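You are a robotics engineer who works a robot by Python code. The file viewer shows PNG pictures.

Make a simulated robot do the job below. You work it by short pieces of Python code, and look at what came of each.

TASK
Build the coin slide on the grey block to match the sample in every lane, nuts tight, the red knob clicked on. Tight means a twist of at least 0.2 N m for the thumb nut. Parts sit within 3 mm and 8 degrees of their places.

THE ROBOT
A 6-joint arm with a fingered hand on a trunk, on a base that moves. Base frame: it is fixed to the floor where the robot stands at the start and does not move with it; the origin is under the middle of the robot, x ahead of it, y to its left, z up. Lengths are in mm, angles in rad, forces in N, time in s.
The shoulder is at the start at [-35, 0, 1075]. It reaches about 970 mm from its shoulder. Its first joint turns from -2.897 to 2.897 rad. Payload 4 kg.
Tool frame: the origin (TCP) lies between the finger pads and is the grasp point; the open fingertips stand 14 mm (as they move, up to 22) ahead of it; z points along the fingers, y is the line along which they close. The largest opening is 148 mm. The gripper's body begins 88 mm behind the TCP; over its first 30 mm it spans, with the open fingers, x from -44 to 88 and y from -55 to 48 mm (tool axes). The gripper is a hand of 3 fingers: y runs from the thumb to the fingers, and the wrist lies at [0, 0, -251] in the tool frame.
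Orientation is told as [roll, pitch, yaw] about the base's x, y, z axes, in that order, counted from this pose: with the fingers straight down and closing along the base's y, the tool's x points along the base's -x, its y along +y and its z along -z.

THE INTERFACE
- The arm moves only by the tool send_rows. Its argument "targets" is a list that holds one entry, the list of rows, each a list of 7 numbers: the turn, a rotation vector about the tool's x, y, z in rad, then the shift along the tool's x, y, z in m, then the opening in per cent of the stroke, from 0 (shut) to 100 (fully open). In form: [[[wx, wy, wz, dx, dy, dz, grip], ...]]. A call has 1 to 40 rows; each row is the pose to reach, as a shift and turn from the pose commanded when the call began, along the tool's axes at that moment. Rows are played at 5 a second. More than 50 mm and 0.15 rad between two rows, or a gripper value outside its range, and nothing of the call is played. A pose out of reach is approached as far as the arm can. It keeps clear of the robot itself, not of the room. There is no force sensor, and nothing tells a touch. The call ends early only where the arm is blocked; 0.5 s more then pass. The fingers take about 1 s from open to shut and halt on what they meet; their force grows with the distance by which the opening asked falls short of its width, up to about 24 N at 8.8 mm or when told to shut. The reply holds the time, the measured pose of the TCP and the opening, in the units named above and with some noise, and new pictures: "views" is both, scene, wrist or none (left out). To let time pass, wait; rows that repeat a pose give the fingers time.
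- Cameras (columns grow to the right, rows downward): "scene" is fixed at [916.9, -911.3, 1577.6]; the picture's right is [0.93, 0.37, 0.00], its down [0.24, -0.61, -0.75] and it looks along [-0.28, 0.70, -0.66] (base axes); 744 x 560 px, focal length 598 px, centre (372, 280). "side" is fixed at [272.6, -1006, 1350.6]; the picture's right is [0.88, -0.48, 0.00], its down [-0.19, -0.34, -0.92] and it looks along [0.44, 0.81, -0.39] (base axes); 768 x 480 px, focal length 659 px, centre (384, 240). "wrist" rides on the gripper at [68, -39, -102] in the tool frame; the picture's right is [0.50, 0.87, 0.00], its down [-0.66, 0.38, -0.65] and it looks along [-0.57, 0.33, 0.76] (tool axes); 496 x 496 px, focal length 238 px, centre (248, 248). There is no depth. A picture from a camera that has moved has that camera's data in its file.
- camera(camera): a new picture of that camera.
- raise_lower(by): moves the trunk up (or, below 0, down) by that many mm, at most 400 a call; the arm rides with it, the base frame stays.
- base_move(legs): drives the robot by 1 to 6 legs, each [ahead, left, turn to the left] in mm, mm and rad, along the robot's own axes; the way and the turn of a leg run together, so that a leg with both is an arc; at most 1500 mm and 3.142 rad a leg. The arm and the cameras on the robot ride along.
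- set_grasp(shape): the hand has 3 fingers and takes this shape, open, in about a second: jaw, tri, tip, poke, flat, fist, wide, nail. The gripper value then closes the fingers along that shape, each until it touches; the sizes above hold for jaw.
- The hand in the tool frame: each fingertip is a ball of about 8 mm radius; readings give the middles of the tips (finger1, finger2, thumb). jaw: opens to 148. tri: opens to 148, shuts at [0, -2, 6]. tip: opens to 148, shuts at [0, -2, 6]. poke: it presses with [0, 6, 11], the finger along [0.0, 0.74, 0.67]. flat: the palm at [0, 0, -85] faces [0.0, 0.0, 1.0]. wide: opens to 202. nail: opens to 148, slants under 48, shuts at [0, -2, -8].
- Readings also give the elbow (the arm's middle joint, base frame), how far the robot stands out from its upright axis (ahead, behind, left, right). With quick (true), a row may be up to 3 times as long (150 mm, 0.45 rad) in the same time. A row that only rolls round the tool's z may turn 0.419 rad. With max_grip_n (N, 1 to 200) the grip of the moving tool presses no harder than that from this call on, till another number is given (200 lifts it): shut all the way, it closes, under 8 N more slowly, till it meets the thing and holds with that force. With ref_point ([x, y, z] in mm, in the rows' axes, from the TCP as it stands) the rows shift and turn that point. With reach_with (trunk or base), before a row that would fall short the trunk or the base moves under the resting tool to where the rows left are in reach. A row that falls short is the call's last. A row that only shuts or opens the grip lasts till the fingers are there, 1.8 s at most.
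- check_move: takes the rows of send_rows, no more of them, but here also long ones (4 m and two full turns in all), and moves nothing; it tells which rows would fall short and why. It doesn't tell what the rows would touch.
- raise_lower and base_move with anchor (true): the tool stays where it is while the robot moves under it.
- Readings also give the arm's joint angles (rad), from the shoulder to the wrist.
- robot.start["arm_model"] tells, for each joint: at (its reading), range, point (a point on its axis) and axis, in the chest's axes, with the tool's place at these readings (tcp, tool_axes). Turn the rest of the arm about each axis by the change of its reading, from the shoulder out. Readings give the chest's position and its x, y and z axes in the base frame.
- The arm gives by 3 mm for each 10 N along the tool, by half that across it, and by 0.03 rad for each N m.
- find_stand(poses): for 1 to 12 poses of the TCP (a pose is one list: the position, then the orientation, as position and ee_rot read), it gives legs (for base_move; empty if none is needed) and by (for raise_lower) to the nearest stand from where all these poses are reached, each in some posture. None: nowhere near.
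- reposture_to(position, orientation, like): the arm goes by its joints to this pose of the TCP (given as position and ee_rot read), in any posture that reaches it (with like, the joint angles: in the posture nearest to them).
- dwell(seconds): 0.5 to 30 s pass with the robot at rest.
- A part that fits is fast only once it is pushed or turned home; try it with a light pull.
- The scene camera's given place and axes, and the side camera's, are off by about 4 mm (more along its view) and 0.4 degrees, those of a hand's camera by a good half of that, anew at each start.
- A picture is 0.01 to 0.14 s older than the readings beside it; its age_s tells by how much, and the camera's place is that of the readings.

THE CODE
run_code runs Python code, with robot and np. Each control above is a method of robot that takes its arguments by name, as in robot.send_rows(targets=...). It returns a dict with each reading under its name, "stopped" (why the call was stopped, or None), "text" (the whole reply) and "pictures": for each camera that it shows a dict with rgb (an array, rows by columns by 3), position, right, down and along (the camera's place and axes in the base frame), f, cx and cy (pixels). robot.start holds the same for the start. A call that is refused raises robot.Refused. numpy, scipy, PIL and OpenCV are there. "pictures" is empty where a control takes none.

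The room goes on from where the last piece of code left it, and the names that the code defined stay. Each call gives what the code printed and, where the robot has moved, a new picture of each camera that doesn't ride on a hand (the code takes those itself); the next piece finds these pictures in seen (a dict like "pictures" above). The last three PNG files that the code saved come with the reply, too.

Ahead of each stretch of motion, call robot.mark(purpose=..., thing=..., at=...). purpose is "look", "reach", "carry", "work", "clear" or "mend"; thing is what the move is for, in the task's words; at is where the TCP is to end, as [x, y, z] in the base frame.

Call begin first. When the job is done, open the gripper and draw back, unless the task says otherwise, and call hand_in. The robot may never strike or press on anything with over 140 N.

Request:
begin()

```text
The code runs in /workdir/runs/start0.
clock: 0.0
position: [249.4, -323.1, 1103.3]
ee_rot: [0.0, 0.0, -0.001]
gripper_width: 147.9
shape: jaw
fingertips: [[71.4, 40.3, 6.0], [-71.6, 41.1, 6.4], [0.0, -82.1, 6.4]]
joint angles: [0.948, 0.042, 0.0, 1.778, 0.145, 1.225, -2.56]
elbow: [61.4, -44.6, 1435.3]
trunk travel left (down, up): [-227.0, 90.0]
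robot x, y, heading: [-2.9, 2.6, 0.002]
stands out: [332.0, 302.0, 366.0, 414.0]
chest position: [-63.9, 0.6, 1080.0]
chest axes: [[0.9858, 0.0, -0.1677], [0.0, 1.0, 0.0], [0.1677, 0.0, 0.9858]]
at 0 s; pictures: scene, side
```

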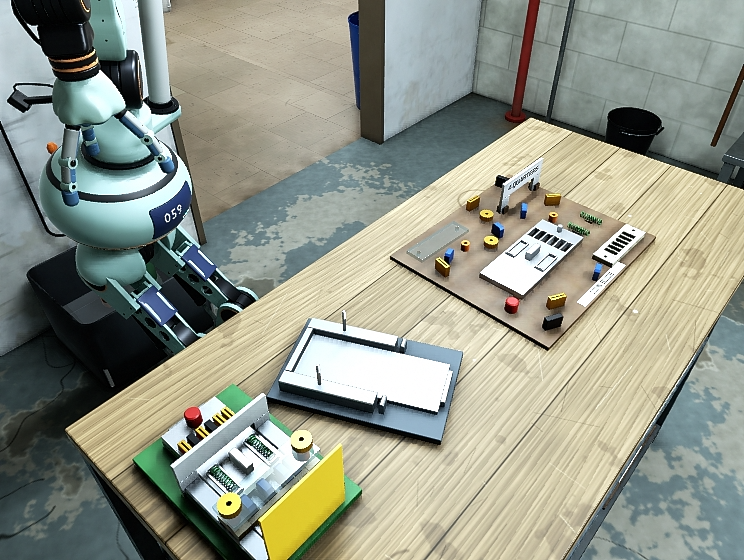

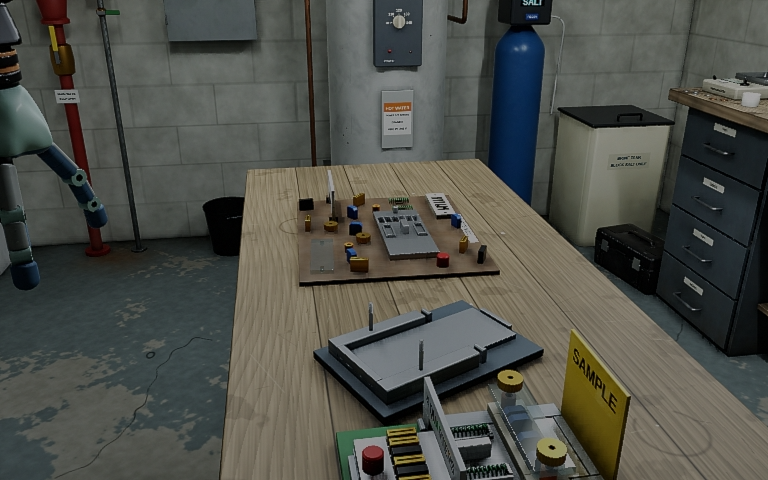

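```python
from PIL import Image
import cv2, json
print(robot.start.keys())
print(robot.start['text'])
print(robot.start['arm_model'])
P=robot.start['pictures']
for k,v in P.items():
    print(k,{a:b for a,b in v.items() if a!='rgb'})
def crop(rgb,x0,y0,x1,y1,s,name):
    im=cv2.resize(np.ascontiguousarray(rgb[y0:y1,x0:x1]),None,fx=s,fy=s,interpolation=cv2.INTER_CUBIC)
    Image.fromarray(im).save(name)
crop(P['scene']['rgb'],380,140,670,360,5,'a.png')
crop(P['scene']['rgb'],120,370,380,560,5,'b.png')
crop(P['scene']['rgb'],255,295,475,455,5,'c.png')
```

```text
dict_keys(['stopped', 'text', 'clock', 'position', 'ee_rot', 'gripper_width', 'shape', 'fingertips', 'joint angles', 'elbow', 'trunk travel left (down, up)', 'robot x, y, heading', 'stands out', 'chest position', 'chest axes', 'pictures', 'arm_model'])
clock: 0.0
position: [249.4, -323.1, 1103.3]
ee_rot: [0.0, 0.0, -0.001]
gripper_width: 147.9
shape: jaw
fingertips: [[71.4, 40.3, 6.0], [-71.6, 41.1, 6.4], [0.0, -82.1, 6.4]]
joint angles: [0.948, 0.042, 0.0, 1.778, 0.145, 1.225, -2.56]
elbow: [61.4, -44.6, 1435.3]
trunk travel left (down, up): [-227.0, 90.0]
robot x, y, heading: [-2.9, 2.6, 0.002]
stands out: [332.0, 302.0, 366.0, 414.0]
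chest position: [-63.9, 0.6, 1080.0]
chest axes: [[0.9858, 0.0, -0.1677], [0.0, 1.0, 0.0], [0.1677, 0.0, 0.9858]]
{'at': [0.94684, 0.04206, 0.0, 1.77884, 0.14556, 1.2247, -2.56057], 'range': [[-2.86234, 2.86234], [-1.46608, 2.05949], [0.0, 0.0], [0.03491, 2.56563], [-2.86234, 2.86234], [-2.00713, 2.00713], [-3.00197, 3.00197]], 'point': [[30.0, 0.0, -167.5], [30.0, 0.0, 0.0], [32.8, -3.8, 112.2], [61.4, -43.6, 372.5], [129.5, -138.2, 381.9], [262.5, -323.0, 323.7], [274.3, -323.0, 254.7]], 'axis': [[0.0, 0.0, -1.0], [0.8116, 0.5842, 0.0], [0.0, 0.0, 0.0], [0.8116, 0.5842, 0.0], [0.5661, -0.7863, -0.2476], [0.824, 0.5489, 0.1405], [0.1681, -0.0001, -0.9858]], 'slides': [False, False, False, False, False, False, False], 'tcp': [304.7, -323.0, 76.6], 'tool_axes': [[-0.9858, -0.0001, -0.1681], [-0.0001, 1.0, -0.0001], [0.1681, -0.0001, -0.9858]]}
scene {'position': array([ 916.9, -911.3, 1577.6]), 'right': array([0.9287, 0.3709, 0.    ]), 'down': array([ 0.2435, -0.6097, -0.7543]), 'along': array([-0.2797,  0.7005, -0.6566]), 'f': 598.3, 'cx': 372.0, 'cy': 280.0, 'age_s': 0.07}
wrist {'position': array([ 180.8, -361.1, 1204.4]), 'right': array([-4.991e-01,  8.666e-01,  5.000e-04]), 'down': array([0.656 , 0.3773, 0.6537]), 'along': array([ 0.5662,  0.3266, -0.7567]), 'f': 238.5, 'cx': 248.0, 'cy': 248.0, 'age_s': 0.027}
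side {'position': array([  272.6, -1006. ,  1350.6]), 'right': array([ 0.876 , -0.4822,  0.    ]), 'down': array([-0.1879, -0.3413, -0.921 ]), 'along': array([ 0.4441,  0.8068, -0.3896]), 'f': 659.4, 'cx': 384.0, 'cy': 240.0, 'age_s': 0.078}
at 0 s; pictures: a.png, b.png, c.png
```

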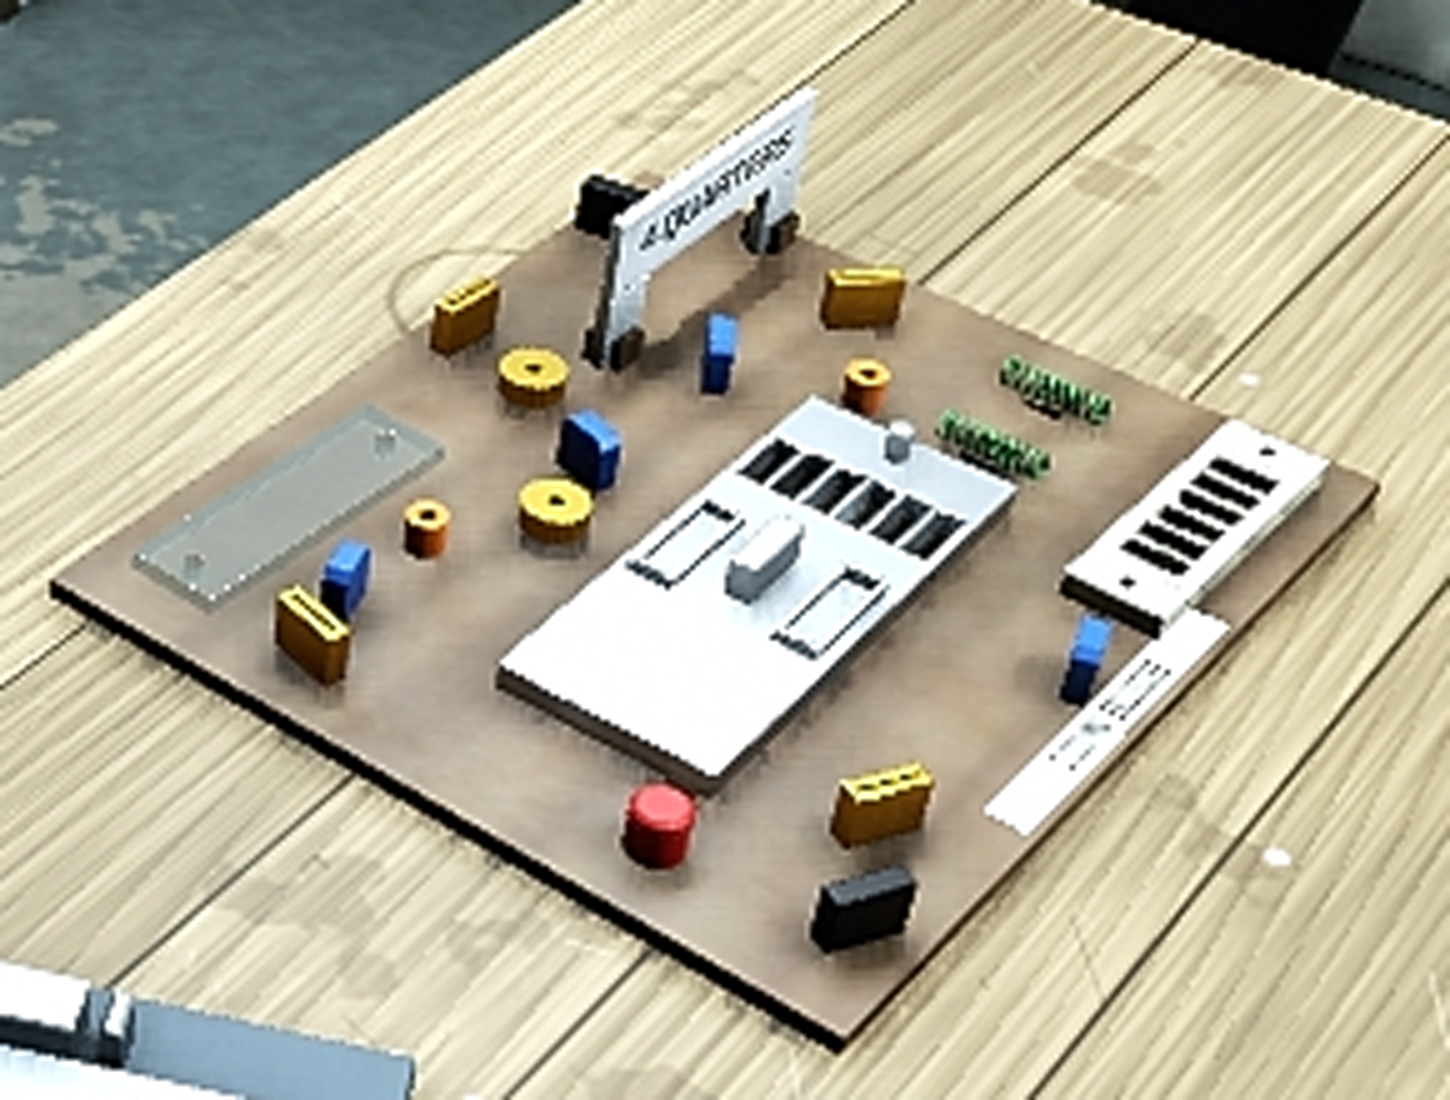

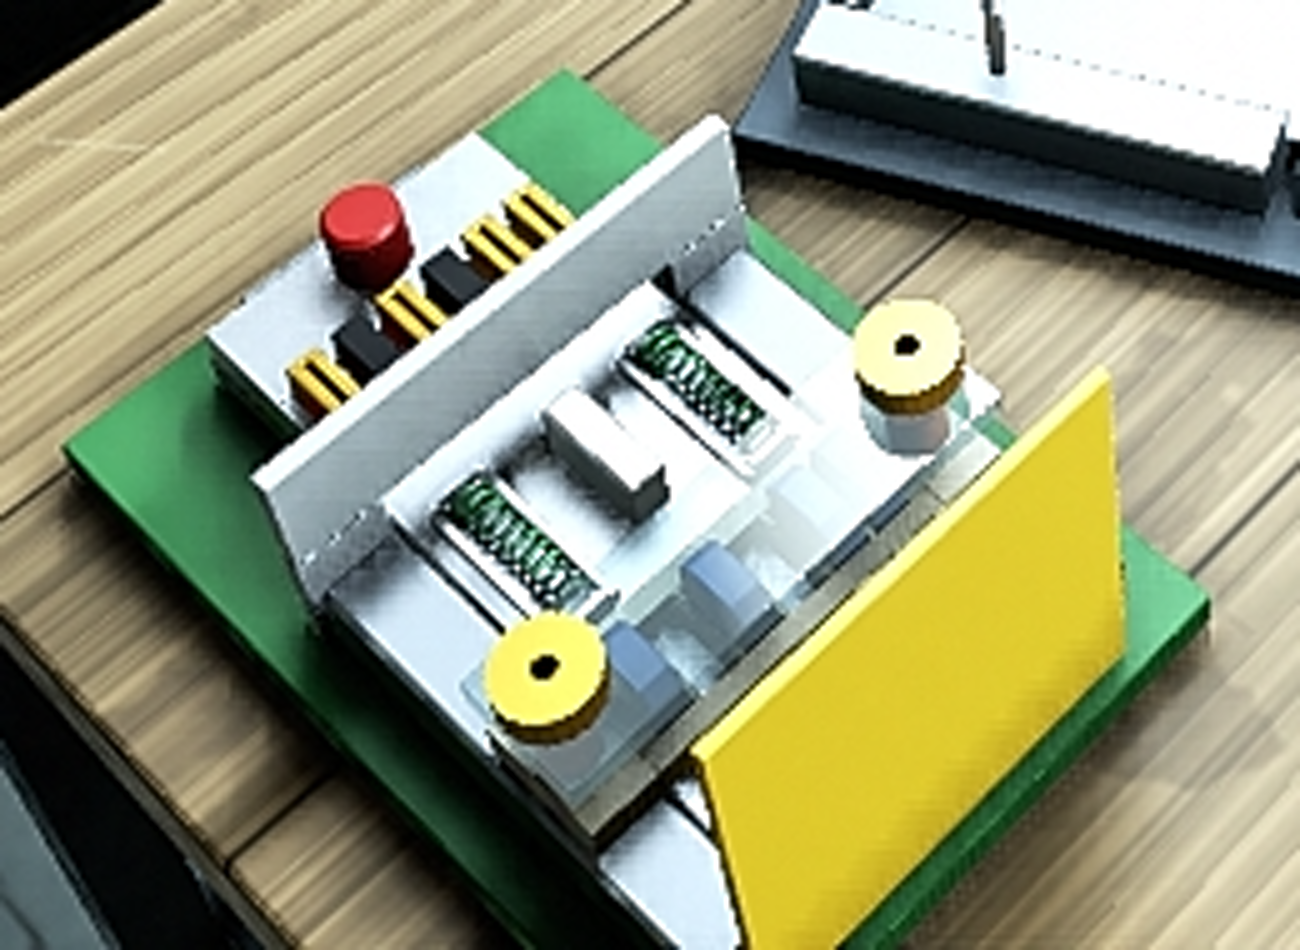

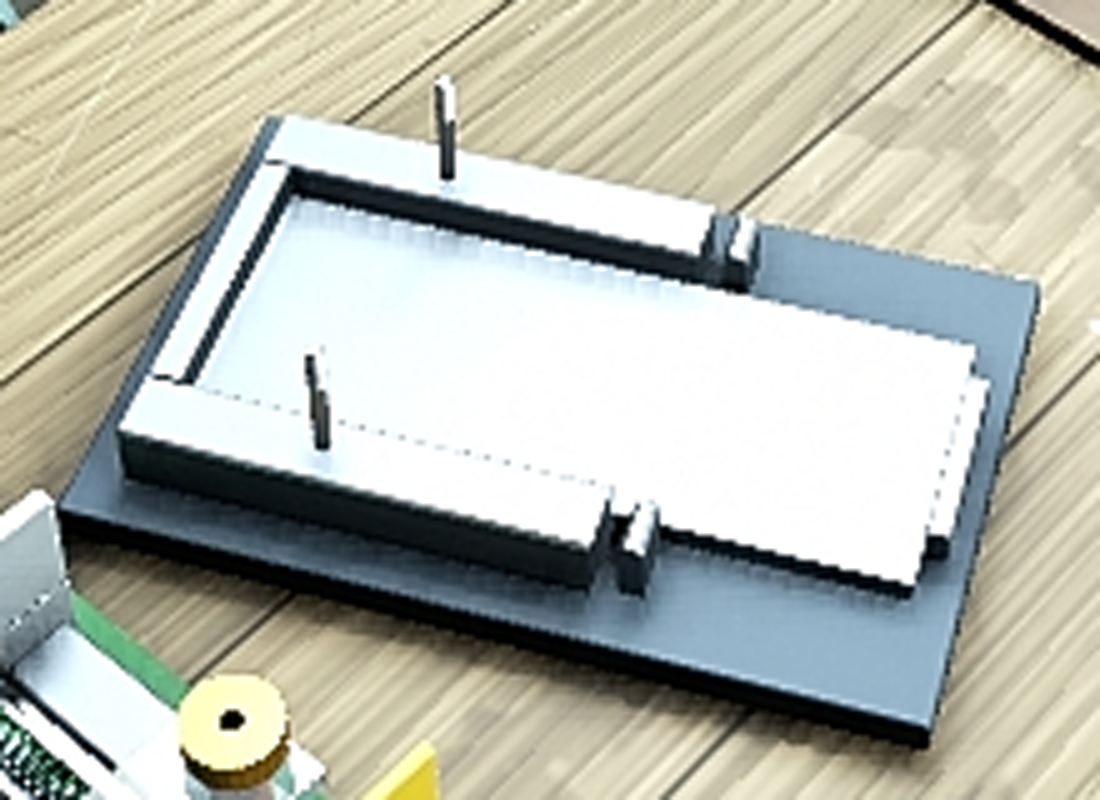

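```python
crop(P['side']['rgb'],285,160,510,295,6,'a.png')
crop(P['side']['rgb'],300,290,650,480,4,'b.png')
crop(P['wrist']['rgb'],0,0,496,496,2,'c.png')
```

```text
at 0 s; pictures: a.png, b.png, c.png
```

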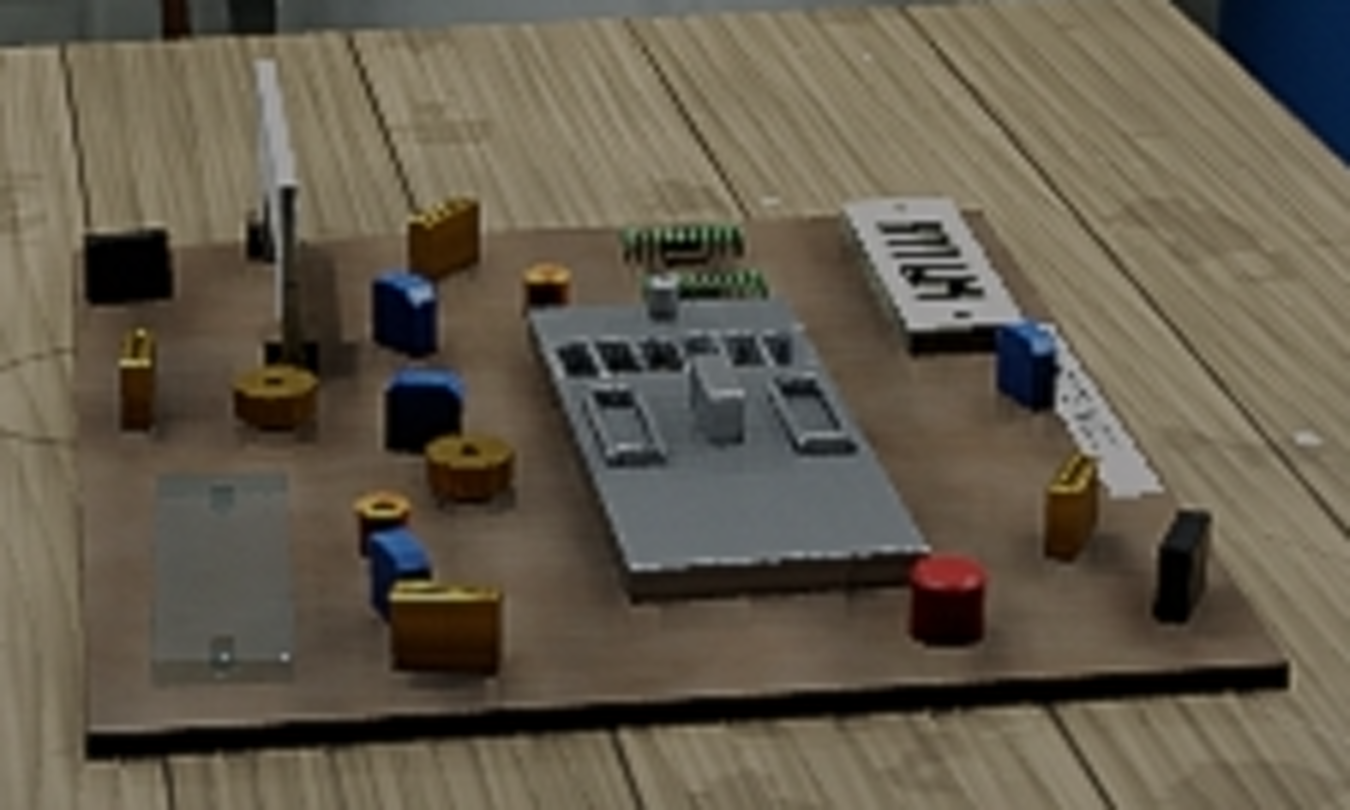

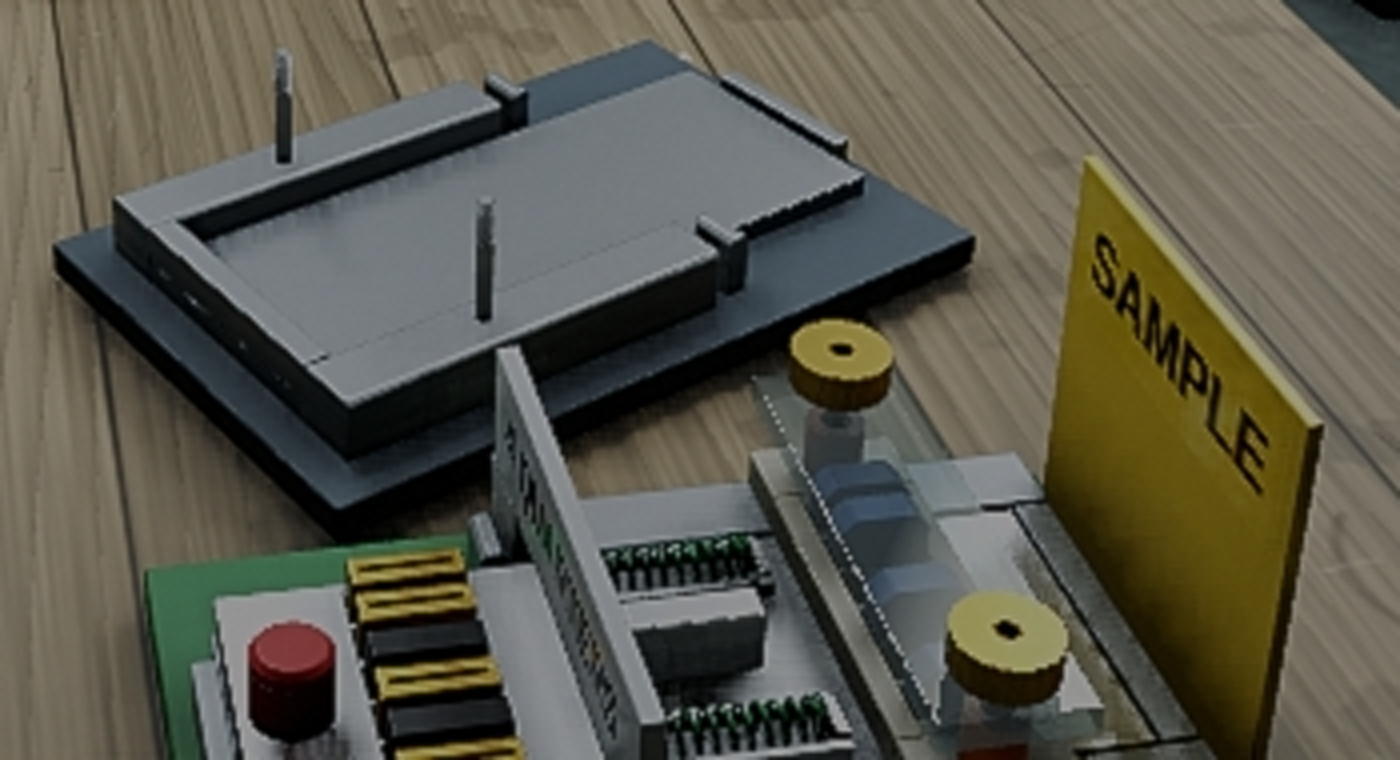

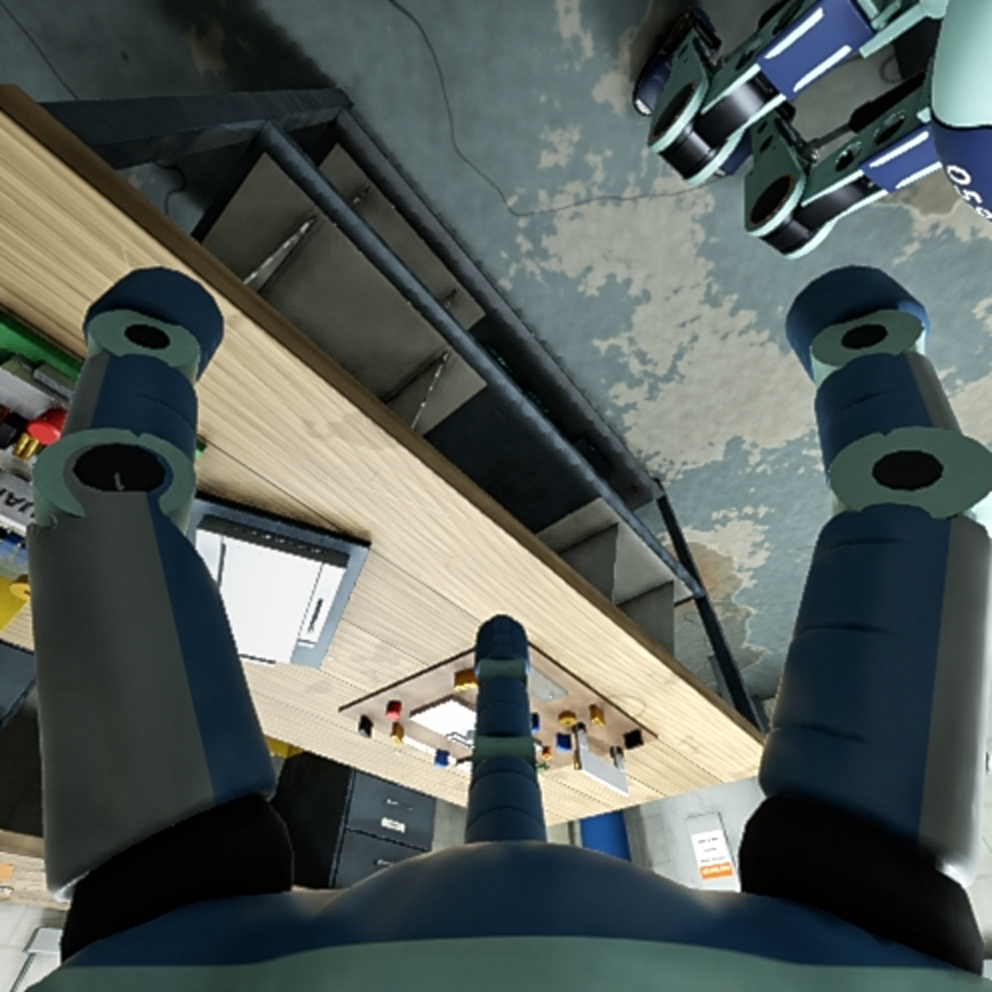

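```python
def ray(c,u,v):
    d=np.array(c['along'])+(u-c['cx'])/c['f']*np.array(c['right'])+(v-c['cy'])/c['f']*np.array(c['down'])
    return np.array(c['position'],float),d/np.linalg.norm(d)
def proj(c,p):
    d=np.asarray(p,float)-c['position']; z=d@c['along']
    return np.stack([c['cx']+c['f']*(d@c['right'])/z,c['cy']+c['f']*(d@c['down'])/z],-1)
def onz(c,u,v,z):
    o,d=ray(c,u,v); return o+d*(z-o[2])/d[2]
def tri(obs):
    A=np.zeros((3,3));b=np.zeros(3)
    for c,u,v in obs:
        o,d=ray(c,u,v);M=np.eye(3)-np.outer(d,d);A+=M;b+=M@o
    p=np.linalg.solve(A,b)
    return p,[np.round(proj(c,p)-[u,v],1) for c,u,v in obs]
np.set_printoptions(precision=1,suppress=True,linewidth=160)
S=P['scene'];D=P['side']
def sa(x,y):return (S,380+x/5,140+y/5)
def sb(x,y):return (S,120+x/5,370+y/5)
def sc(x,y):return (S,255+x/5,295+y/5)
def da(x,y):return (D,285+x/6,160+y/6)
def db(x,y):return (D,300+x/4,290+y/4)
pts={'board c1':[sa(52,582),da(87,735)],'board c2':[sa(840,1037),da(1287,662)],'board c3':[sa(1380,485),da(980,211)],
'knob top':[sa(661,806),da(948,572)],'nut1':[sa(555,497),da(470,452)],'nut2':[sa(533,368),da(275,380)],
'sp1':[sa(427,513),da(383,503)],'sp2':[sa(867,373),da(547,273)],
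'slide c1':[sa(498,668),da(630,572)],'slide c2':[sa(716,776),da(930,551)],'slide c3':[sa(812,396),da(530,312)],'post':[sa(900,428),da(662,280)],
'stud1 top':[sc(443,80),db(284,53)],'stud1 bot':[sc(448,178),db(285,160)],'stud2 top':[sc(313,352),db(486,203)],'stud2 bot':[sc(323,446),db(484,319)],
'blk c1':[sc(60,508),db(337,512)],'blk c2':[sc(932,728),db(975,238)],'blk c3':[sc(1040,283),db(648,41)],'blk c4':[sc(268,118),db(54,245)],
'rail c':[sc(120,430),db(350,405)],
'Snut1':[sb(907,344),db(841,349)],'Snut2':[sb(544,667),db(1008,629)],'Sknob':[sb(362,212),db(292,648)],
'Ssign1':[sb(1103,368),db(1088,158)],'Ssign2':[sb(700,755),db(1318,428)],'Sface1':[sb(715,120),db(508,349)],'Sface2':[sb(260,480),db(652,724)],'Sbase':[sb(565,70),db(147,570)],
'face top1':[sa(620,218),da(287,185)],'face top2':[sa(810,92),da(265,63)],
}
for k,o in pts.items():
    print(k,*tri(o))
```

```text
board c1 [621.6 -76.3 861.6] [array([0.3, 2.1]), array([-1.3, -1.9])]
board c2 [ 938.2 -203.4  864. ] [array([0.2, 2.4]), array([-1.4, -1.7])]
board c3 [1088.4  176.1  861.1] [array([0.2, 2.2]), array([-1. , -1.5])]
knob top [ 864.1 -138.8  883.2] [array([0.2, 2.4]), array([-1.4, -1.9])]
nut1 [790.7  22.3 878.3] [array([0.3, 2.9]), array([-1.6, -2.4])]
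nut2 [762.  105.1 878.7] [array([0.3, 2.2]), array([-1.2, -1.9])]
sp1 [747.4  -5.5 879.3] [array([0.3, 2.3]), array([-1.3, -2. ])]
sp2 [888.4 151.8 878.9] [array([0.3, 2.2]), array([-1.1, -1.7])]
slide c1 [793.5 -77.2 874. ] [array([0.2, 2.1]), array([-1.2, -1.7])]
slide c2 [ 878.2 -108.1  875.2] [array([0.3, 2.6]), array([-1.4, -2. ])]
slide c3 [870.5 132.  874.7] [array([0.3, 2.6]), array([-1.4, -2.1])]
post [906.8 103.  888.8] [array([0.3, 2.4]), array([-1.2, -1.9])]
stud1 top [ 631.3 -313.1  932.7] [array([0.3, 2.8]), array([-1.9, -2.6])]
stud1 bot [ 631.6 -313.4  890.9] [array([0.2, 2.3]), array([-1.6, -2.1])]
stud2 top [ 640.9 -425.9  931.9] [array([0.1, 2.7]), array([-1.9, -2.5])]
stud2 bot [ 641.2 -425.7  890.4] [array([0.1, 2.7]), array([-2. , -2.5])]
blk c1 [ 570.5 -459.9  868.1] [array([0. , 2.9]), array([-2.3, -2.9])]
blk c2 [ 830.3 -436.8  867.8] [array([0.1, 3. ]), array([-2.1, -2.2])]
blk c3 [ 814.8 -266.9  868. ] [array([0.2, 2.7]), array([-1.7, -2.2])]
blk c4 [ 555.1 -290.7  868.2] [array([0.2, 2.4]), array([-1.7, -2.3])]
rail c [ 584.  -443.1  890.2] [array([0.1, 3.2]), array([-2.4, -3.1])]
Snut1 [ 677.4 -547.3  940.7] [array([-0.1,  3. ]), array([-2.3, -2.6])]
Snut2 [ 639.7 -654.3  941.2] [array([-0.4,  3.2]), array([-2.7, -2.8])]
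Sknob [ 510.1 -547.   909.4] [array([-0.1,  3. ]), array([-2.5, -3.3])]
Ssign1 [ 740.7 -565.9  991.4] [array([-0. ,  3.3]), array([-2.4, -2.6])]
Ssign2 [ 701.5 -679.6  991.4] [array([-0.4,  3.7]), array([-3.1, -2.8])]
Sface1 [ 599.  -504.3  940.9] [array([0. , 2.8]), array([-2.1, -2.7])]
Sface2 [ 551.2 -638.5  940.3] [array([-0.4,  3.4]), array([-3. , -3.5])]
Sbase [ 511.6 -457.9  868.6] [array([0. , 2.5]), array([-2. , -2.7])]
face top1 [782.6 137.7 934.1] [array([0.4, 2.8]), array([-1.5, -2.4])]
face top2 [835.4 270.7 932.5] [array([0.3, 2.4]), array([-1.2, -2. ])]
at 0 s; pictures: none, as the robot has not moved
```

```python
for uv in [(66,430),(530,119),(743,190),(590,535)]:
    print(onz(S,*uv,856))
for uv in [(247,169),(221,479),(478,159)]:
    print(onz(D,*uv,856))
names={'ins':[sa(312,605),sa(466,295),sa(866,275),sa(885,780)],'blk':[sa(865,885),sa(610,182)],'pawl':[sa(348,555),sa(588,425),sa(720,325),sa(1093,630)],'spring':[sa(1055,390),sa(992,445)],'gate':[sa(1127,582),sa(1268,451)],'cover':[sa(193,560),sa(386,440)]}
for k,l in names.items():
    for o in l: print(k,onz(*o,880))
poses=[[700,-80,880,0,0,0],[930,-140,880,0,0,0],[1030,110,880,0,0,0],[970,150,880,0,0,0],[810,200,920,0,0,0],[780,260,880,0,0,0],[636,-425,900,0,0,0],[790,-355,900,0,0,0],[620,-520,1000,0,0,0]]
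r=robot.find_stand(poses=poses);print(r['text'])
r=robot.find_stand(poses=poses[:-1]);print(r['text'])
```

```text
[ 325.1 -605.9  856. ]
[757.9 619.8 856. ]
[1261.7  446.8  856. ]
[1036.8 -486.5  856. ]
[753.4 601.2 856. ]
[ 381.6 -457.5  856. ]
[1331.8  389.4  856. ]
ins [720.5 -69.4 880. ]
ins [721.2 152.8 880. ]
ins [875.  230.7 880. ]
ins [931.3 -87.8 880. ]
blk [ 933.1 -142.5  880. ]
blk [757.7 264.7 880. ]
pawl [724.5 -35.8 880. ]
pawl [789.6  79.9 880. ]
pawl [824.7 170.  880. ]
pawl [989.3  22.4 880. ]
spring [959.1 173.4 880. ]
spring [940.4 125.6 880. ]
gate [998.1  56.1 880. ]
gate [1041.5  161.8  880. ]
cover [671.3 -60.3 880. ]
cover [717.9  40.4 880. ]
legs: None
by: None
legs: None
by: None
at 0 s; pictures: scene, side
```

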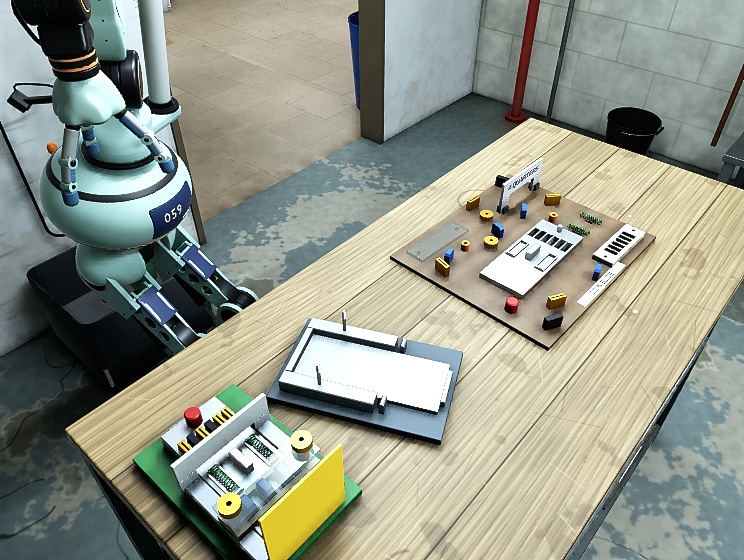

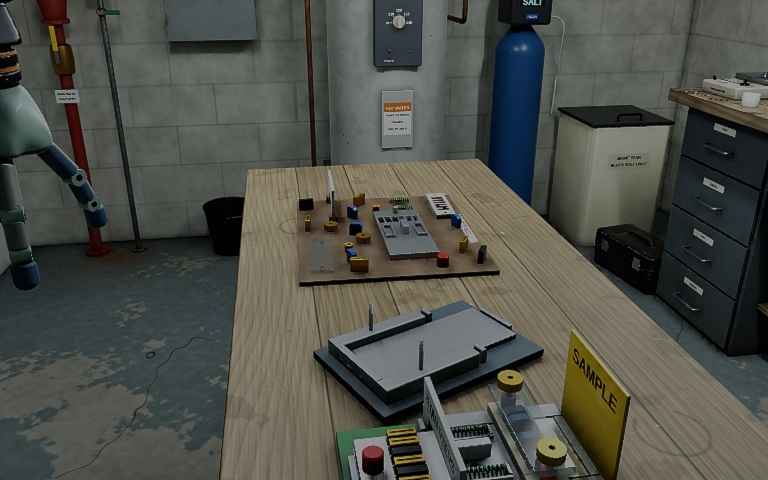

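```python
for ps in [poses[:1],poses[1:2],poses[2:3],poses[3:4],poses[5:6],poses[6:8],poses[8:9],poses[:6],poses[:2]+poses[6:8],poses[2:3]+poses[6:8],poses[5:8]]:
    r=robot.find_stand(poses=ps);print([p[:3] for p in ps],r['text'].replace('\n',' '))
crop(P['scene']['rgb'],0,0,300,420,3,'a.png')
```

```text
[[700, -80, 880]] legs: [[225.0, 0.0, 0.0]] by: 0.0
[[930, -140, 880]] legs: [[300.0, 150.0, 0.0], [0.0, 0.0, 1.571]] by: 0.0
[[1030, 110, 880]] legs: [[1125.0, 750.0, 0.0], [0.0, 0.0, 1.047]] by: -100.0
[[970, 150, 880]] legs: [[375.0, 375.0, 0.0]] by: 0.0
[[780, 260, 880]] legs: [[300.0, 150.0, 0.0]] by: 0.0
[[636, -425, 900], [790, -355, 900]] legs: [[225.0, -75.0, 0.0]] by: 0.0
[[620, -520, 1000]] legs: [[150.0, -300.0, 0.0]] by: 0.0
[[700, -80, 880], [930, -140, 880], [1030, 110, 880], [970, 150, 880], [810, 200, 920], [780, 260, 880]] legs: None by: None
[[700, -80, 880], [930, -140, 880], [636, -425, 900], [790, -355, 900]] legs: [[300.0, 150.0, 0.0], [0.0, 0.0, 1.571]] by: 0.0
[[1030, 110, 880], [636, -425, 900], [790, -355, 900]] legs: None by: None
[[780, 260, 880], [636, -425, 900], [790, -355, 900]] legs: [[225.0, -75.0, 0.0]] by: 0.0
at 0 s; pictures: scene, side, a.png
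```

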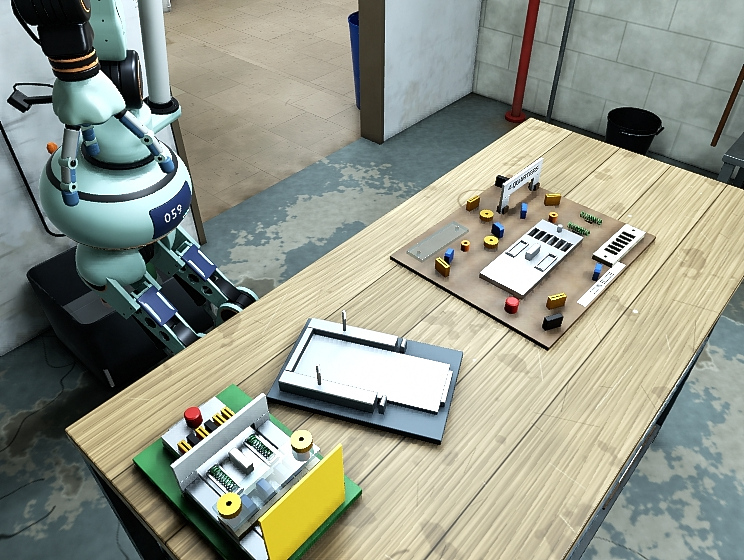

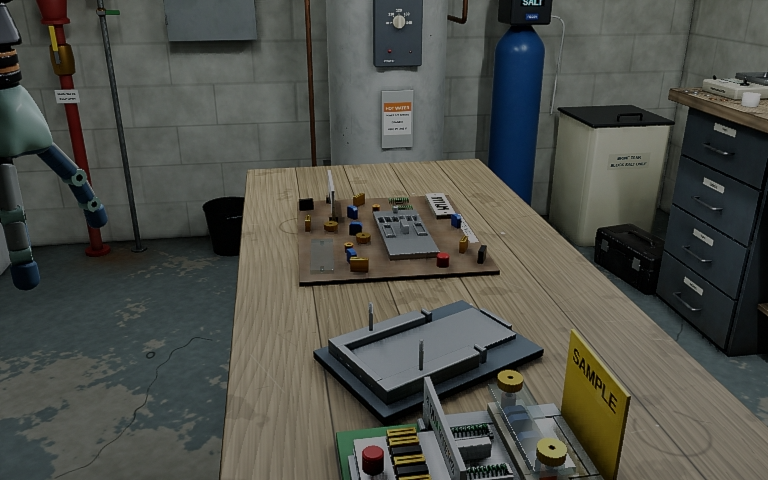

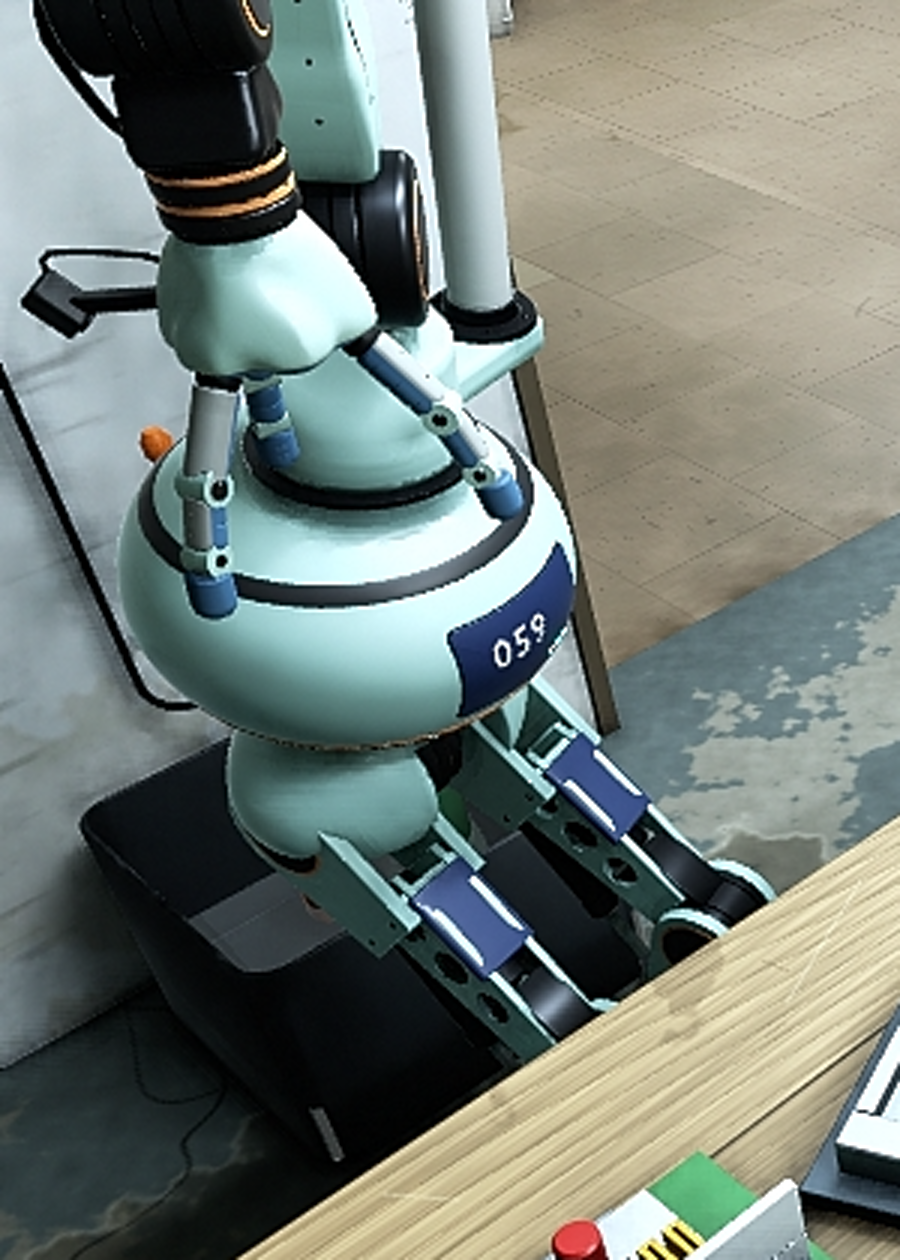

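```python
W=P['wrist']
crop(W['rgb'],300,0,496,150,6,'a.png')
crop(S['rgb'],130,230,280,380,7,'b.png')
crop(W['rgb'],0,20,400,400,3,'c.png')
print(tri([(S,230,313),(W,386,102)]))
for uv in [(320,50),(328,25),(345,5)]: print('foot',onz(W,*uv,20))
for uv in [(0,43),(200,210),(383,380)]:
    p=onz(W,*uv,856);print('edge',p,p[0]*.943-p[1]*.333-508)
for uv in [(172,46),(330,242)]:
    for z in (0,):
        p=onz(W,*uv,z);print('leg',p,p[0]*.943-p[1]*.333-508)
for uv in [(112,385),(27,275),(83,322)]:
    print(onz(S,*uv,0),onz(S,*uv,300))
```

```text
(array([ 96.5,  58. , 401.9]), [array([-1.3,  1.2]), array([0.7, 1.6])])
foot [  63.1 -110.4   20. ]
foot [  -5.  -132.1   20. ]
foot [ -73.3 -115.8   20. ]
edge [ 318.5 -598.5  856. ] -8.363208966484763
edge [ 408.3 -323.8  856. ] -15.15807097140771
edge [751.8 544.7 856. ] 19.574568517978378
leg [ 336.7 -608.4    0. ] 12.11127554622999
leg [769.9 597.2   0. ] 19.16082912646675
[-363.9  -46.9    0. ] [-120.3 -211.2  300. ]
[-1065.7   281.6     0. ] [-688.7   54.8  300. ]
[-664.4  152.7    0. ] [-363.7  -49.6  300. ]
at 0 s; pictures: a.png, b.png, c.png
```

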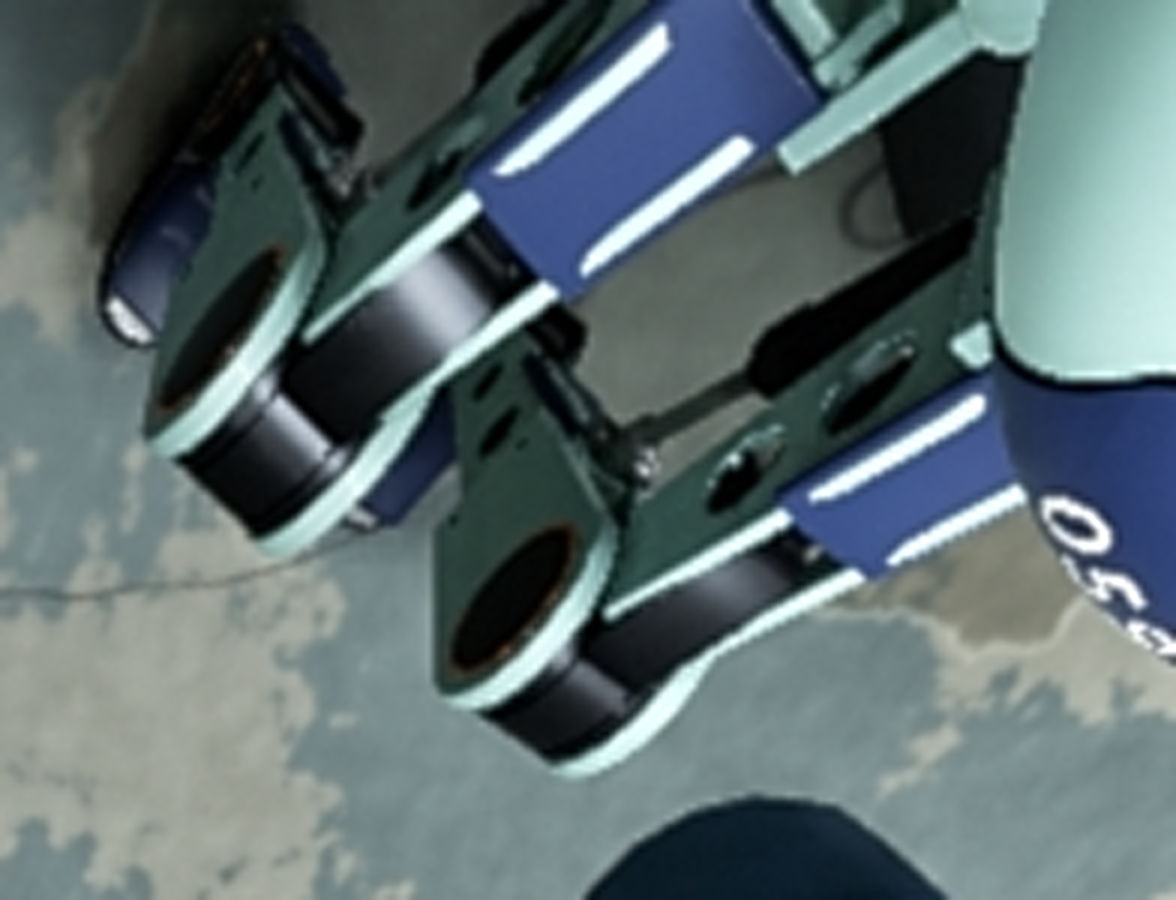

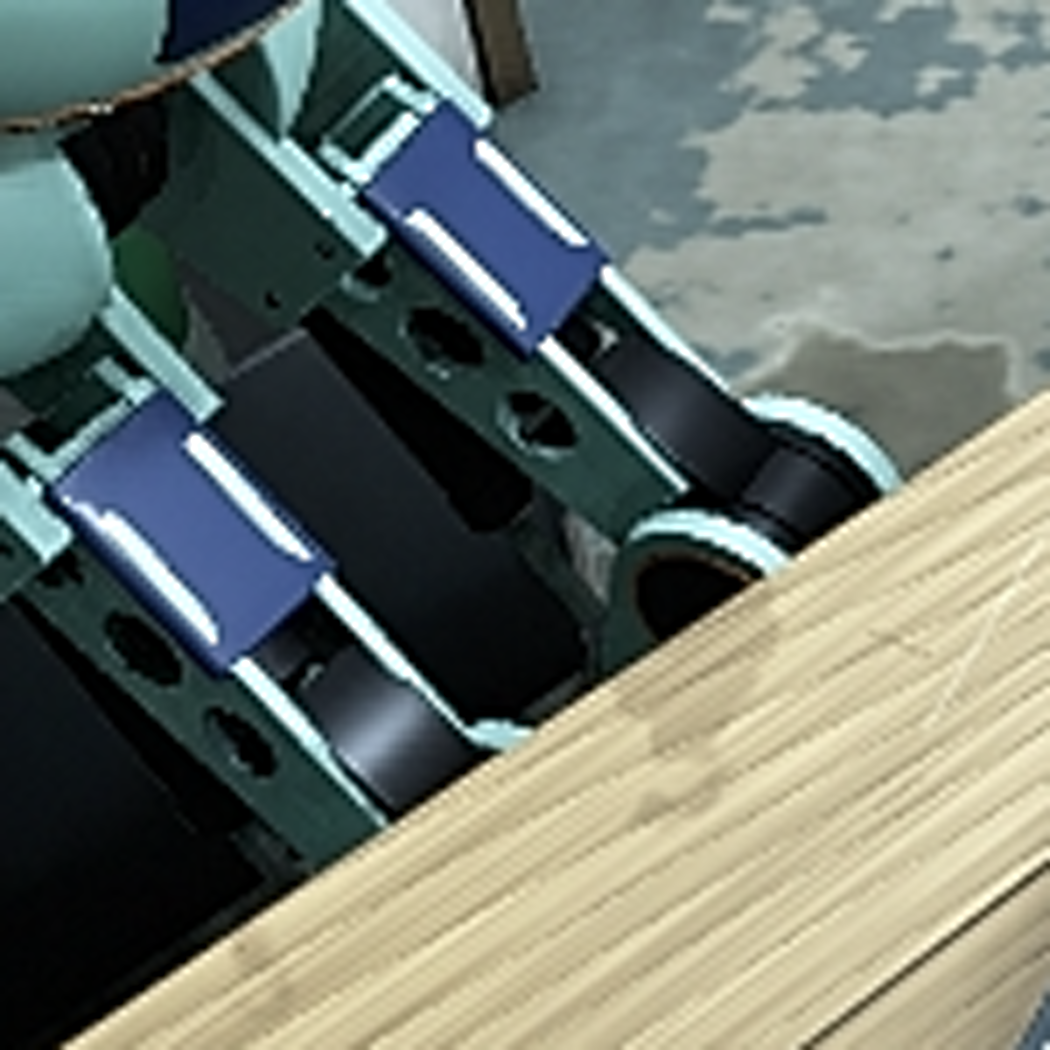

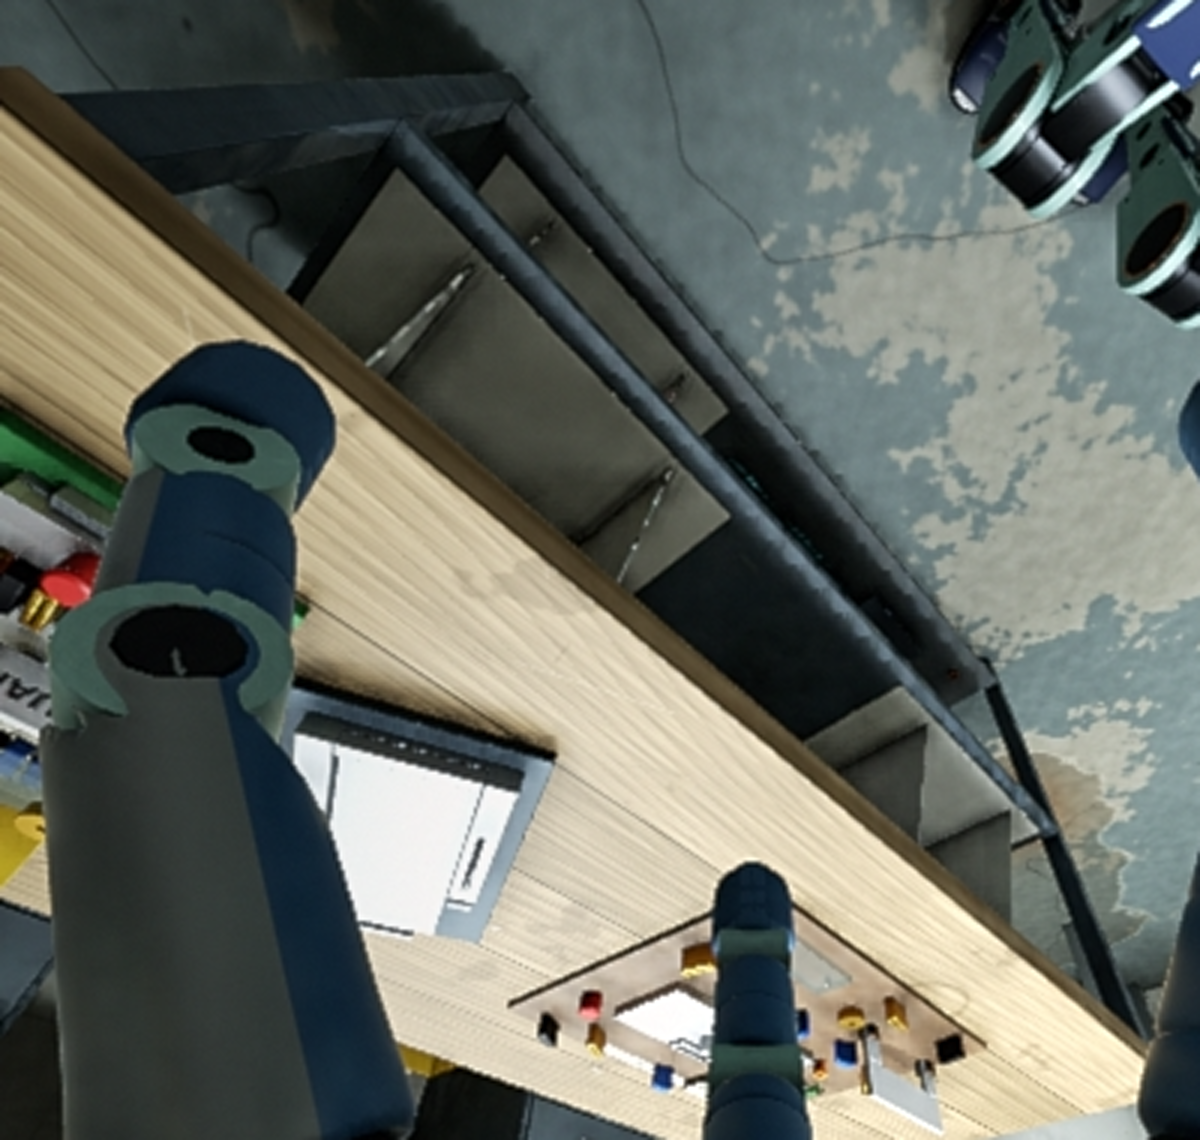

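```python
from scipy.spatial.transform import Rotation as Rot
from scipy.optimize import least_squares
import pickle,copy,time
R0=np.diag([-1.,1,-1])
def Rrpy(r,p,y): return Rot.from_euler('xyz',[r,p,y]).as_matrix()@R0
def Ryaw(y): return Rrpy(0,0,y)
def pose(r): return np.array(r['position'],float),Rrpy(*r['ee_rot'])
def show(r,keys=('clock','stopped','position','ee_rot','gripper_width','fingertips','joint angles')):
    print({k:r.get(k) for k in keys})
rp=robot.start['robot x, y, heading']
tgt=np.array([.943*308+.333*205,-.333*308+.943*205]);th=-0.34-rp[2]
d=Rot.from_euler('z',-rp[2]).as_matrix()[:2,:2]@(tgt-rp[:2])
V=np.array([[np.sin(th)/th,-(1-np.cos(th))/th],[(1-np.cos(th))/th,np.sin(th)/th]])
leg=np.linalg.solve(V,d);print(tgt,leg,d)
# if the leg were taken as a straight shift instead, the robot would end at:
print('alt u',leg[0]*.943-leg[1]*.333-508)
robot.mark(purpose='reach',thing='stand at the table for the coin slide parts',at=[486,-300,1103])
r=robot.base_move(legs=[[float(leg[0]),float(leg[1]),float(th)]])
print(r['text'])
```

```text
[358.7  90.8] [343.3 148.4] [361.8  87.4]
alt u -233.69709010350437
clock: 6.7
position: [445.1, -297.6, 1104.5]
ee_rot: [0.001, -0.002, -0.296]
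gripper_width: 147.9
shape: jaw
fingertips: [[71.4, 40.3, 6.0], [-71.6, 41.1, 6.4], [0.0, -82.1, 6.4]]
joint angles: [0.948, 0.042, 0.0, 1.778, 0.145, 1.225, -2.56]
elbow: [343.7, 25.6, 1440.0]
trunk travel left (down, up): [-227.0, 90.0]
robot x, y, heading: [301.1, 88.3, -0.297]
stands out: [332.0, 302.0, 366.0, 414.0]
chest position: [240.0, 103.4, 1080.8]
chest axes: [[0.943, -0.2873, -0.1677], [0.2915, 0.9566, 0.0], [0.1604, -0.0489, 0.9858]]
stopped in leg 1: the robot was blocked (the scanner: something stands in the base's way); the commanded pose is now the measured one
at 7 s; pictures: scene, side
```

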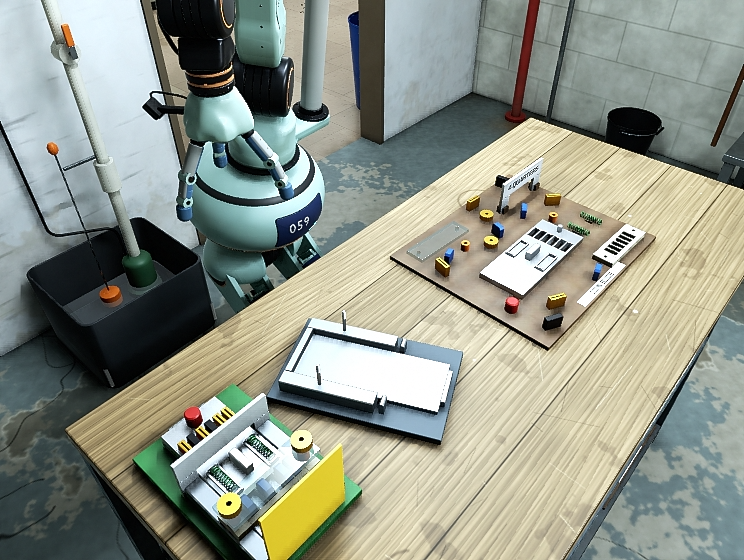

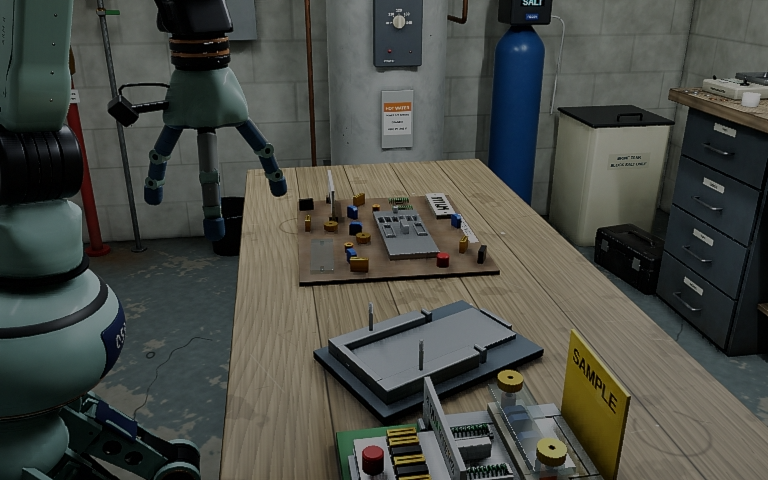

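```python
def snap(cam,n=1):
    cs=[];rs=[]
    for i in range(n):
        r=robot.camera(camera=cam);cs.append(r['pictures'][cam]);rs.append(r)
    c=dict(cs[-1]);c['rgbf']=np.mean([x['rgb'].astype(np.float32) for x in cs],0);c['rgb']=np.clip(c['rgbf']+.5,0,255).astype(np.uint8)
    for k in ('position','right','down','along'): c[k]=np.mean([x[k] for x in cs],0)
    c['rs']=[{k:v for k,v in x.items() if k!='pictures'} for x in rs]
    return c
S1=snap('scene',8);D1=snap('side',8)
print(S1['rs'][0]['text'])
print(np.array([x.get('position') for x in S1['rs']+D1['rs']]))
def gam(rgb,g): return (255*(rgb/255.)**g).astype(np.uint8)
crop(S1['rgb'],200,420,330,545,10,'a.png')
crop(gam(D1['rgb'],.6),470,360,600,480,10,'b.png')
crop(gam(D1['rgb'],.6),290,165,400,290,10,'c.png')
```

```text
taken
[None None None None None None None None None None None None None None None None]
at 7 s; pictures: a.png, b.png, c.png
```

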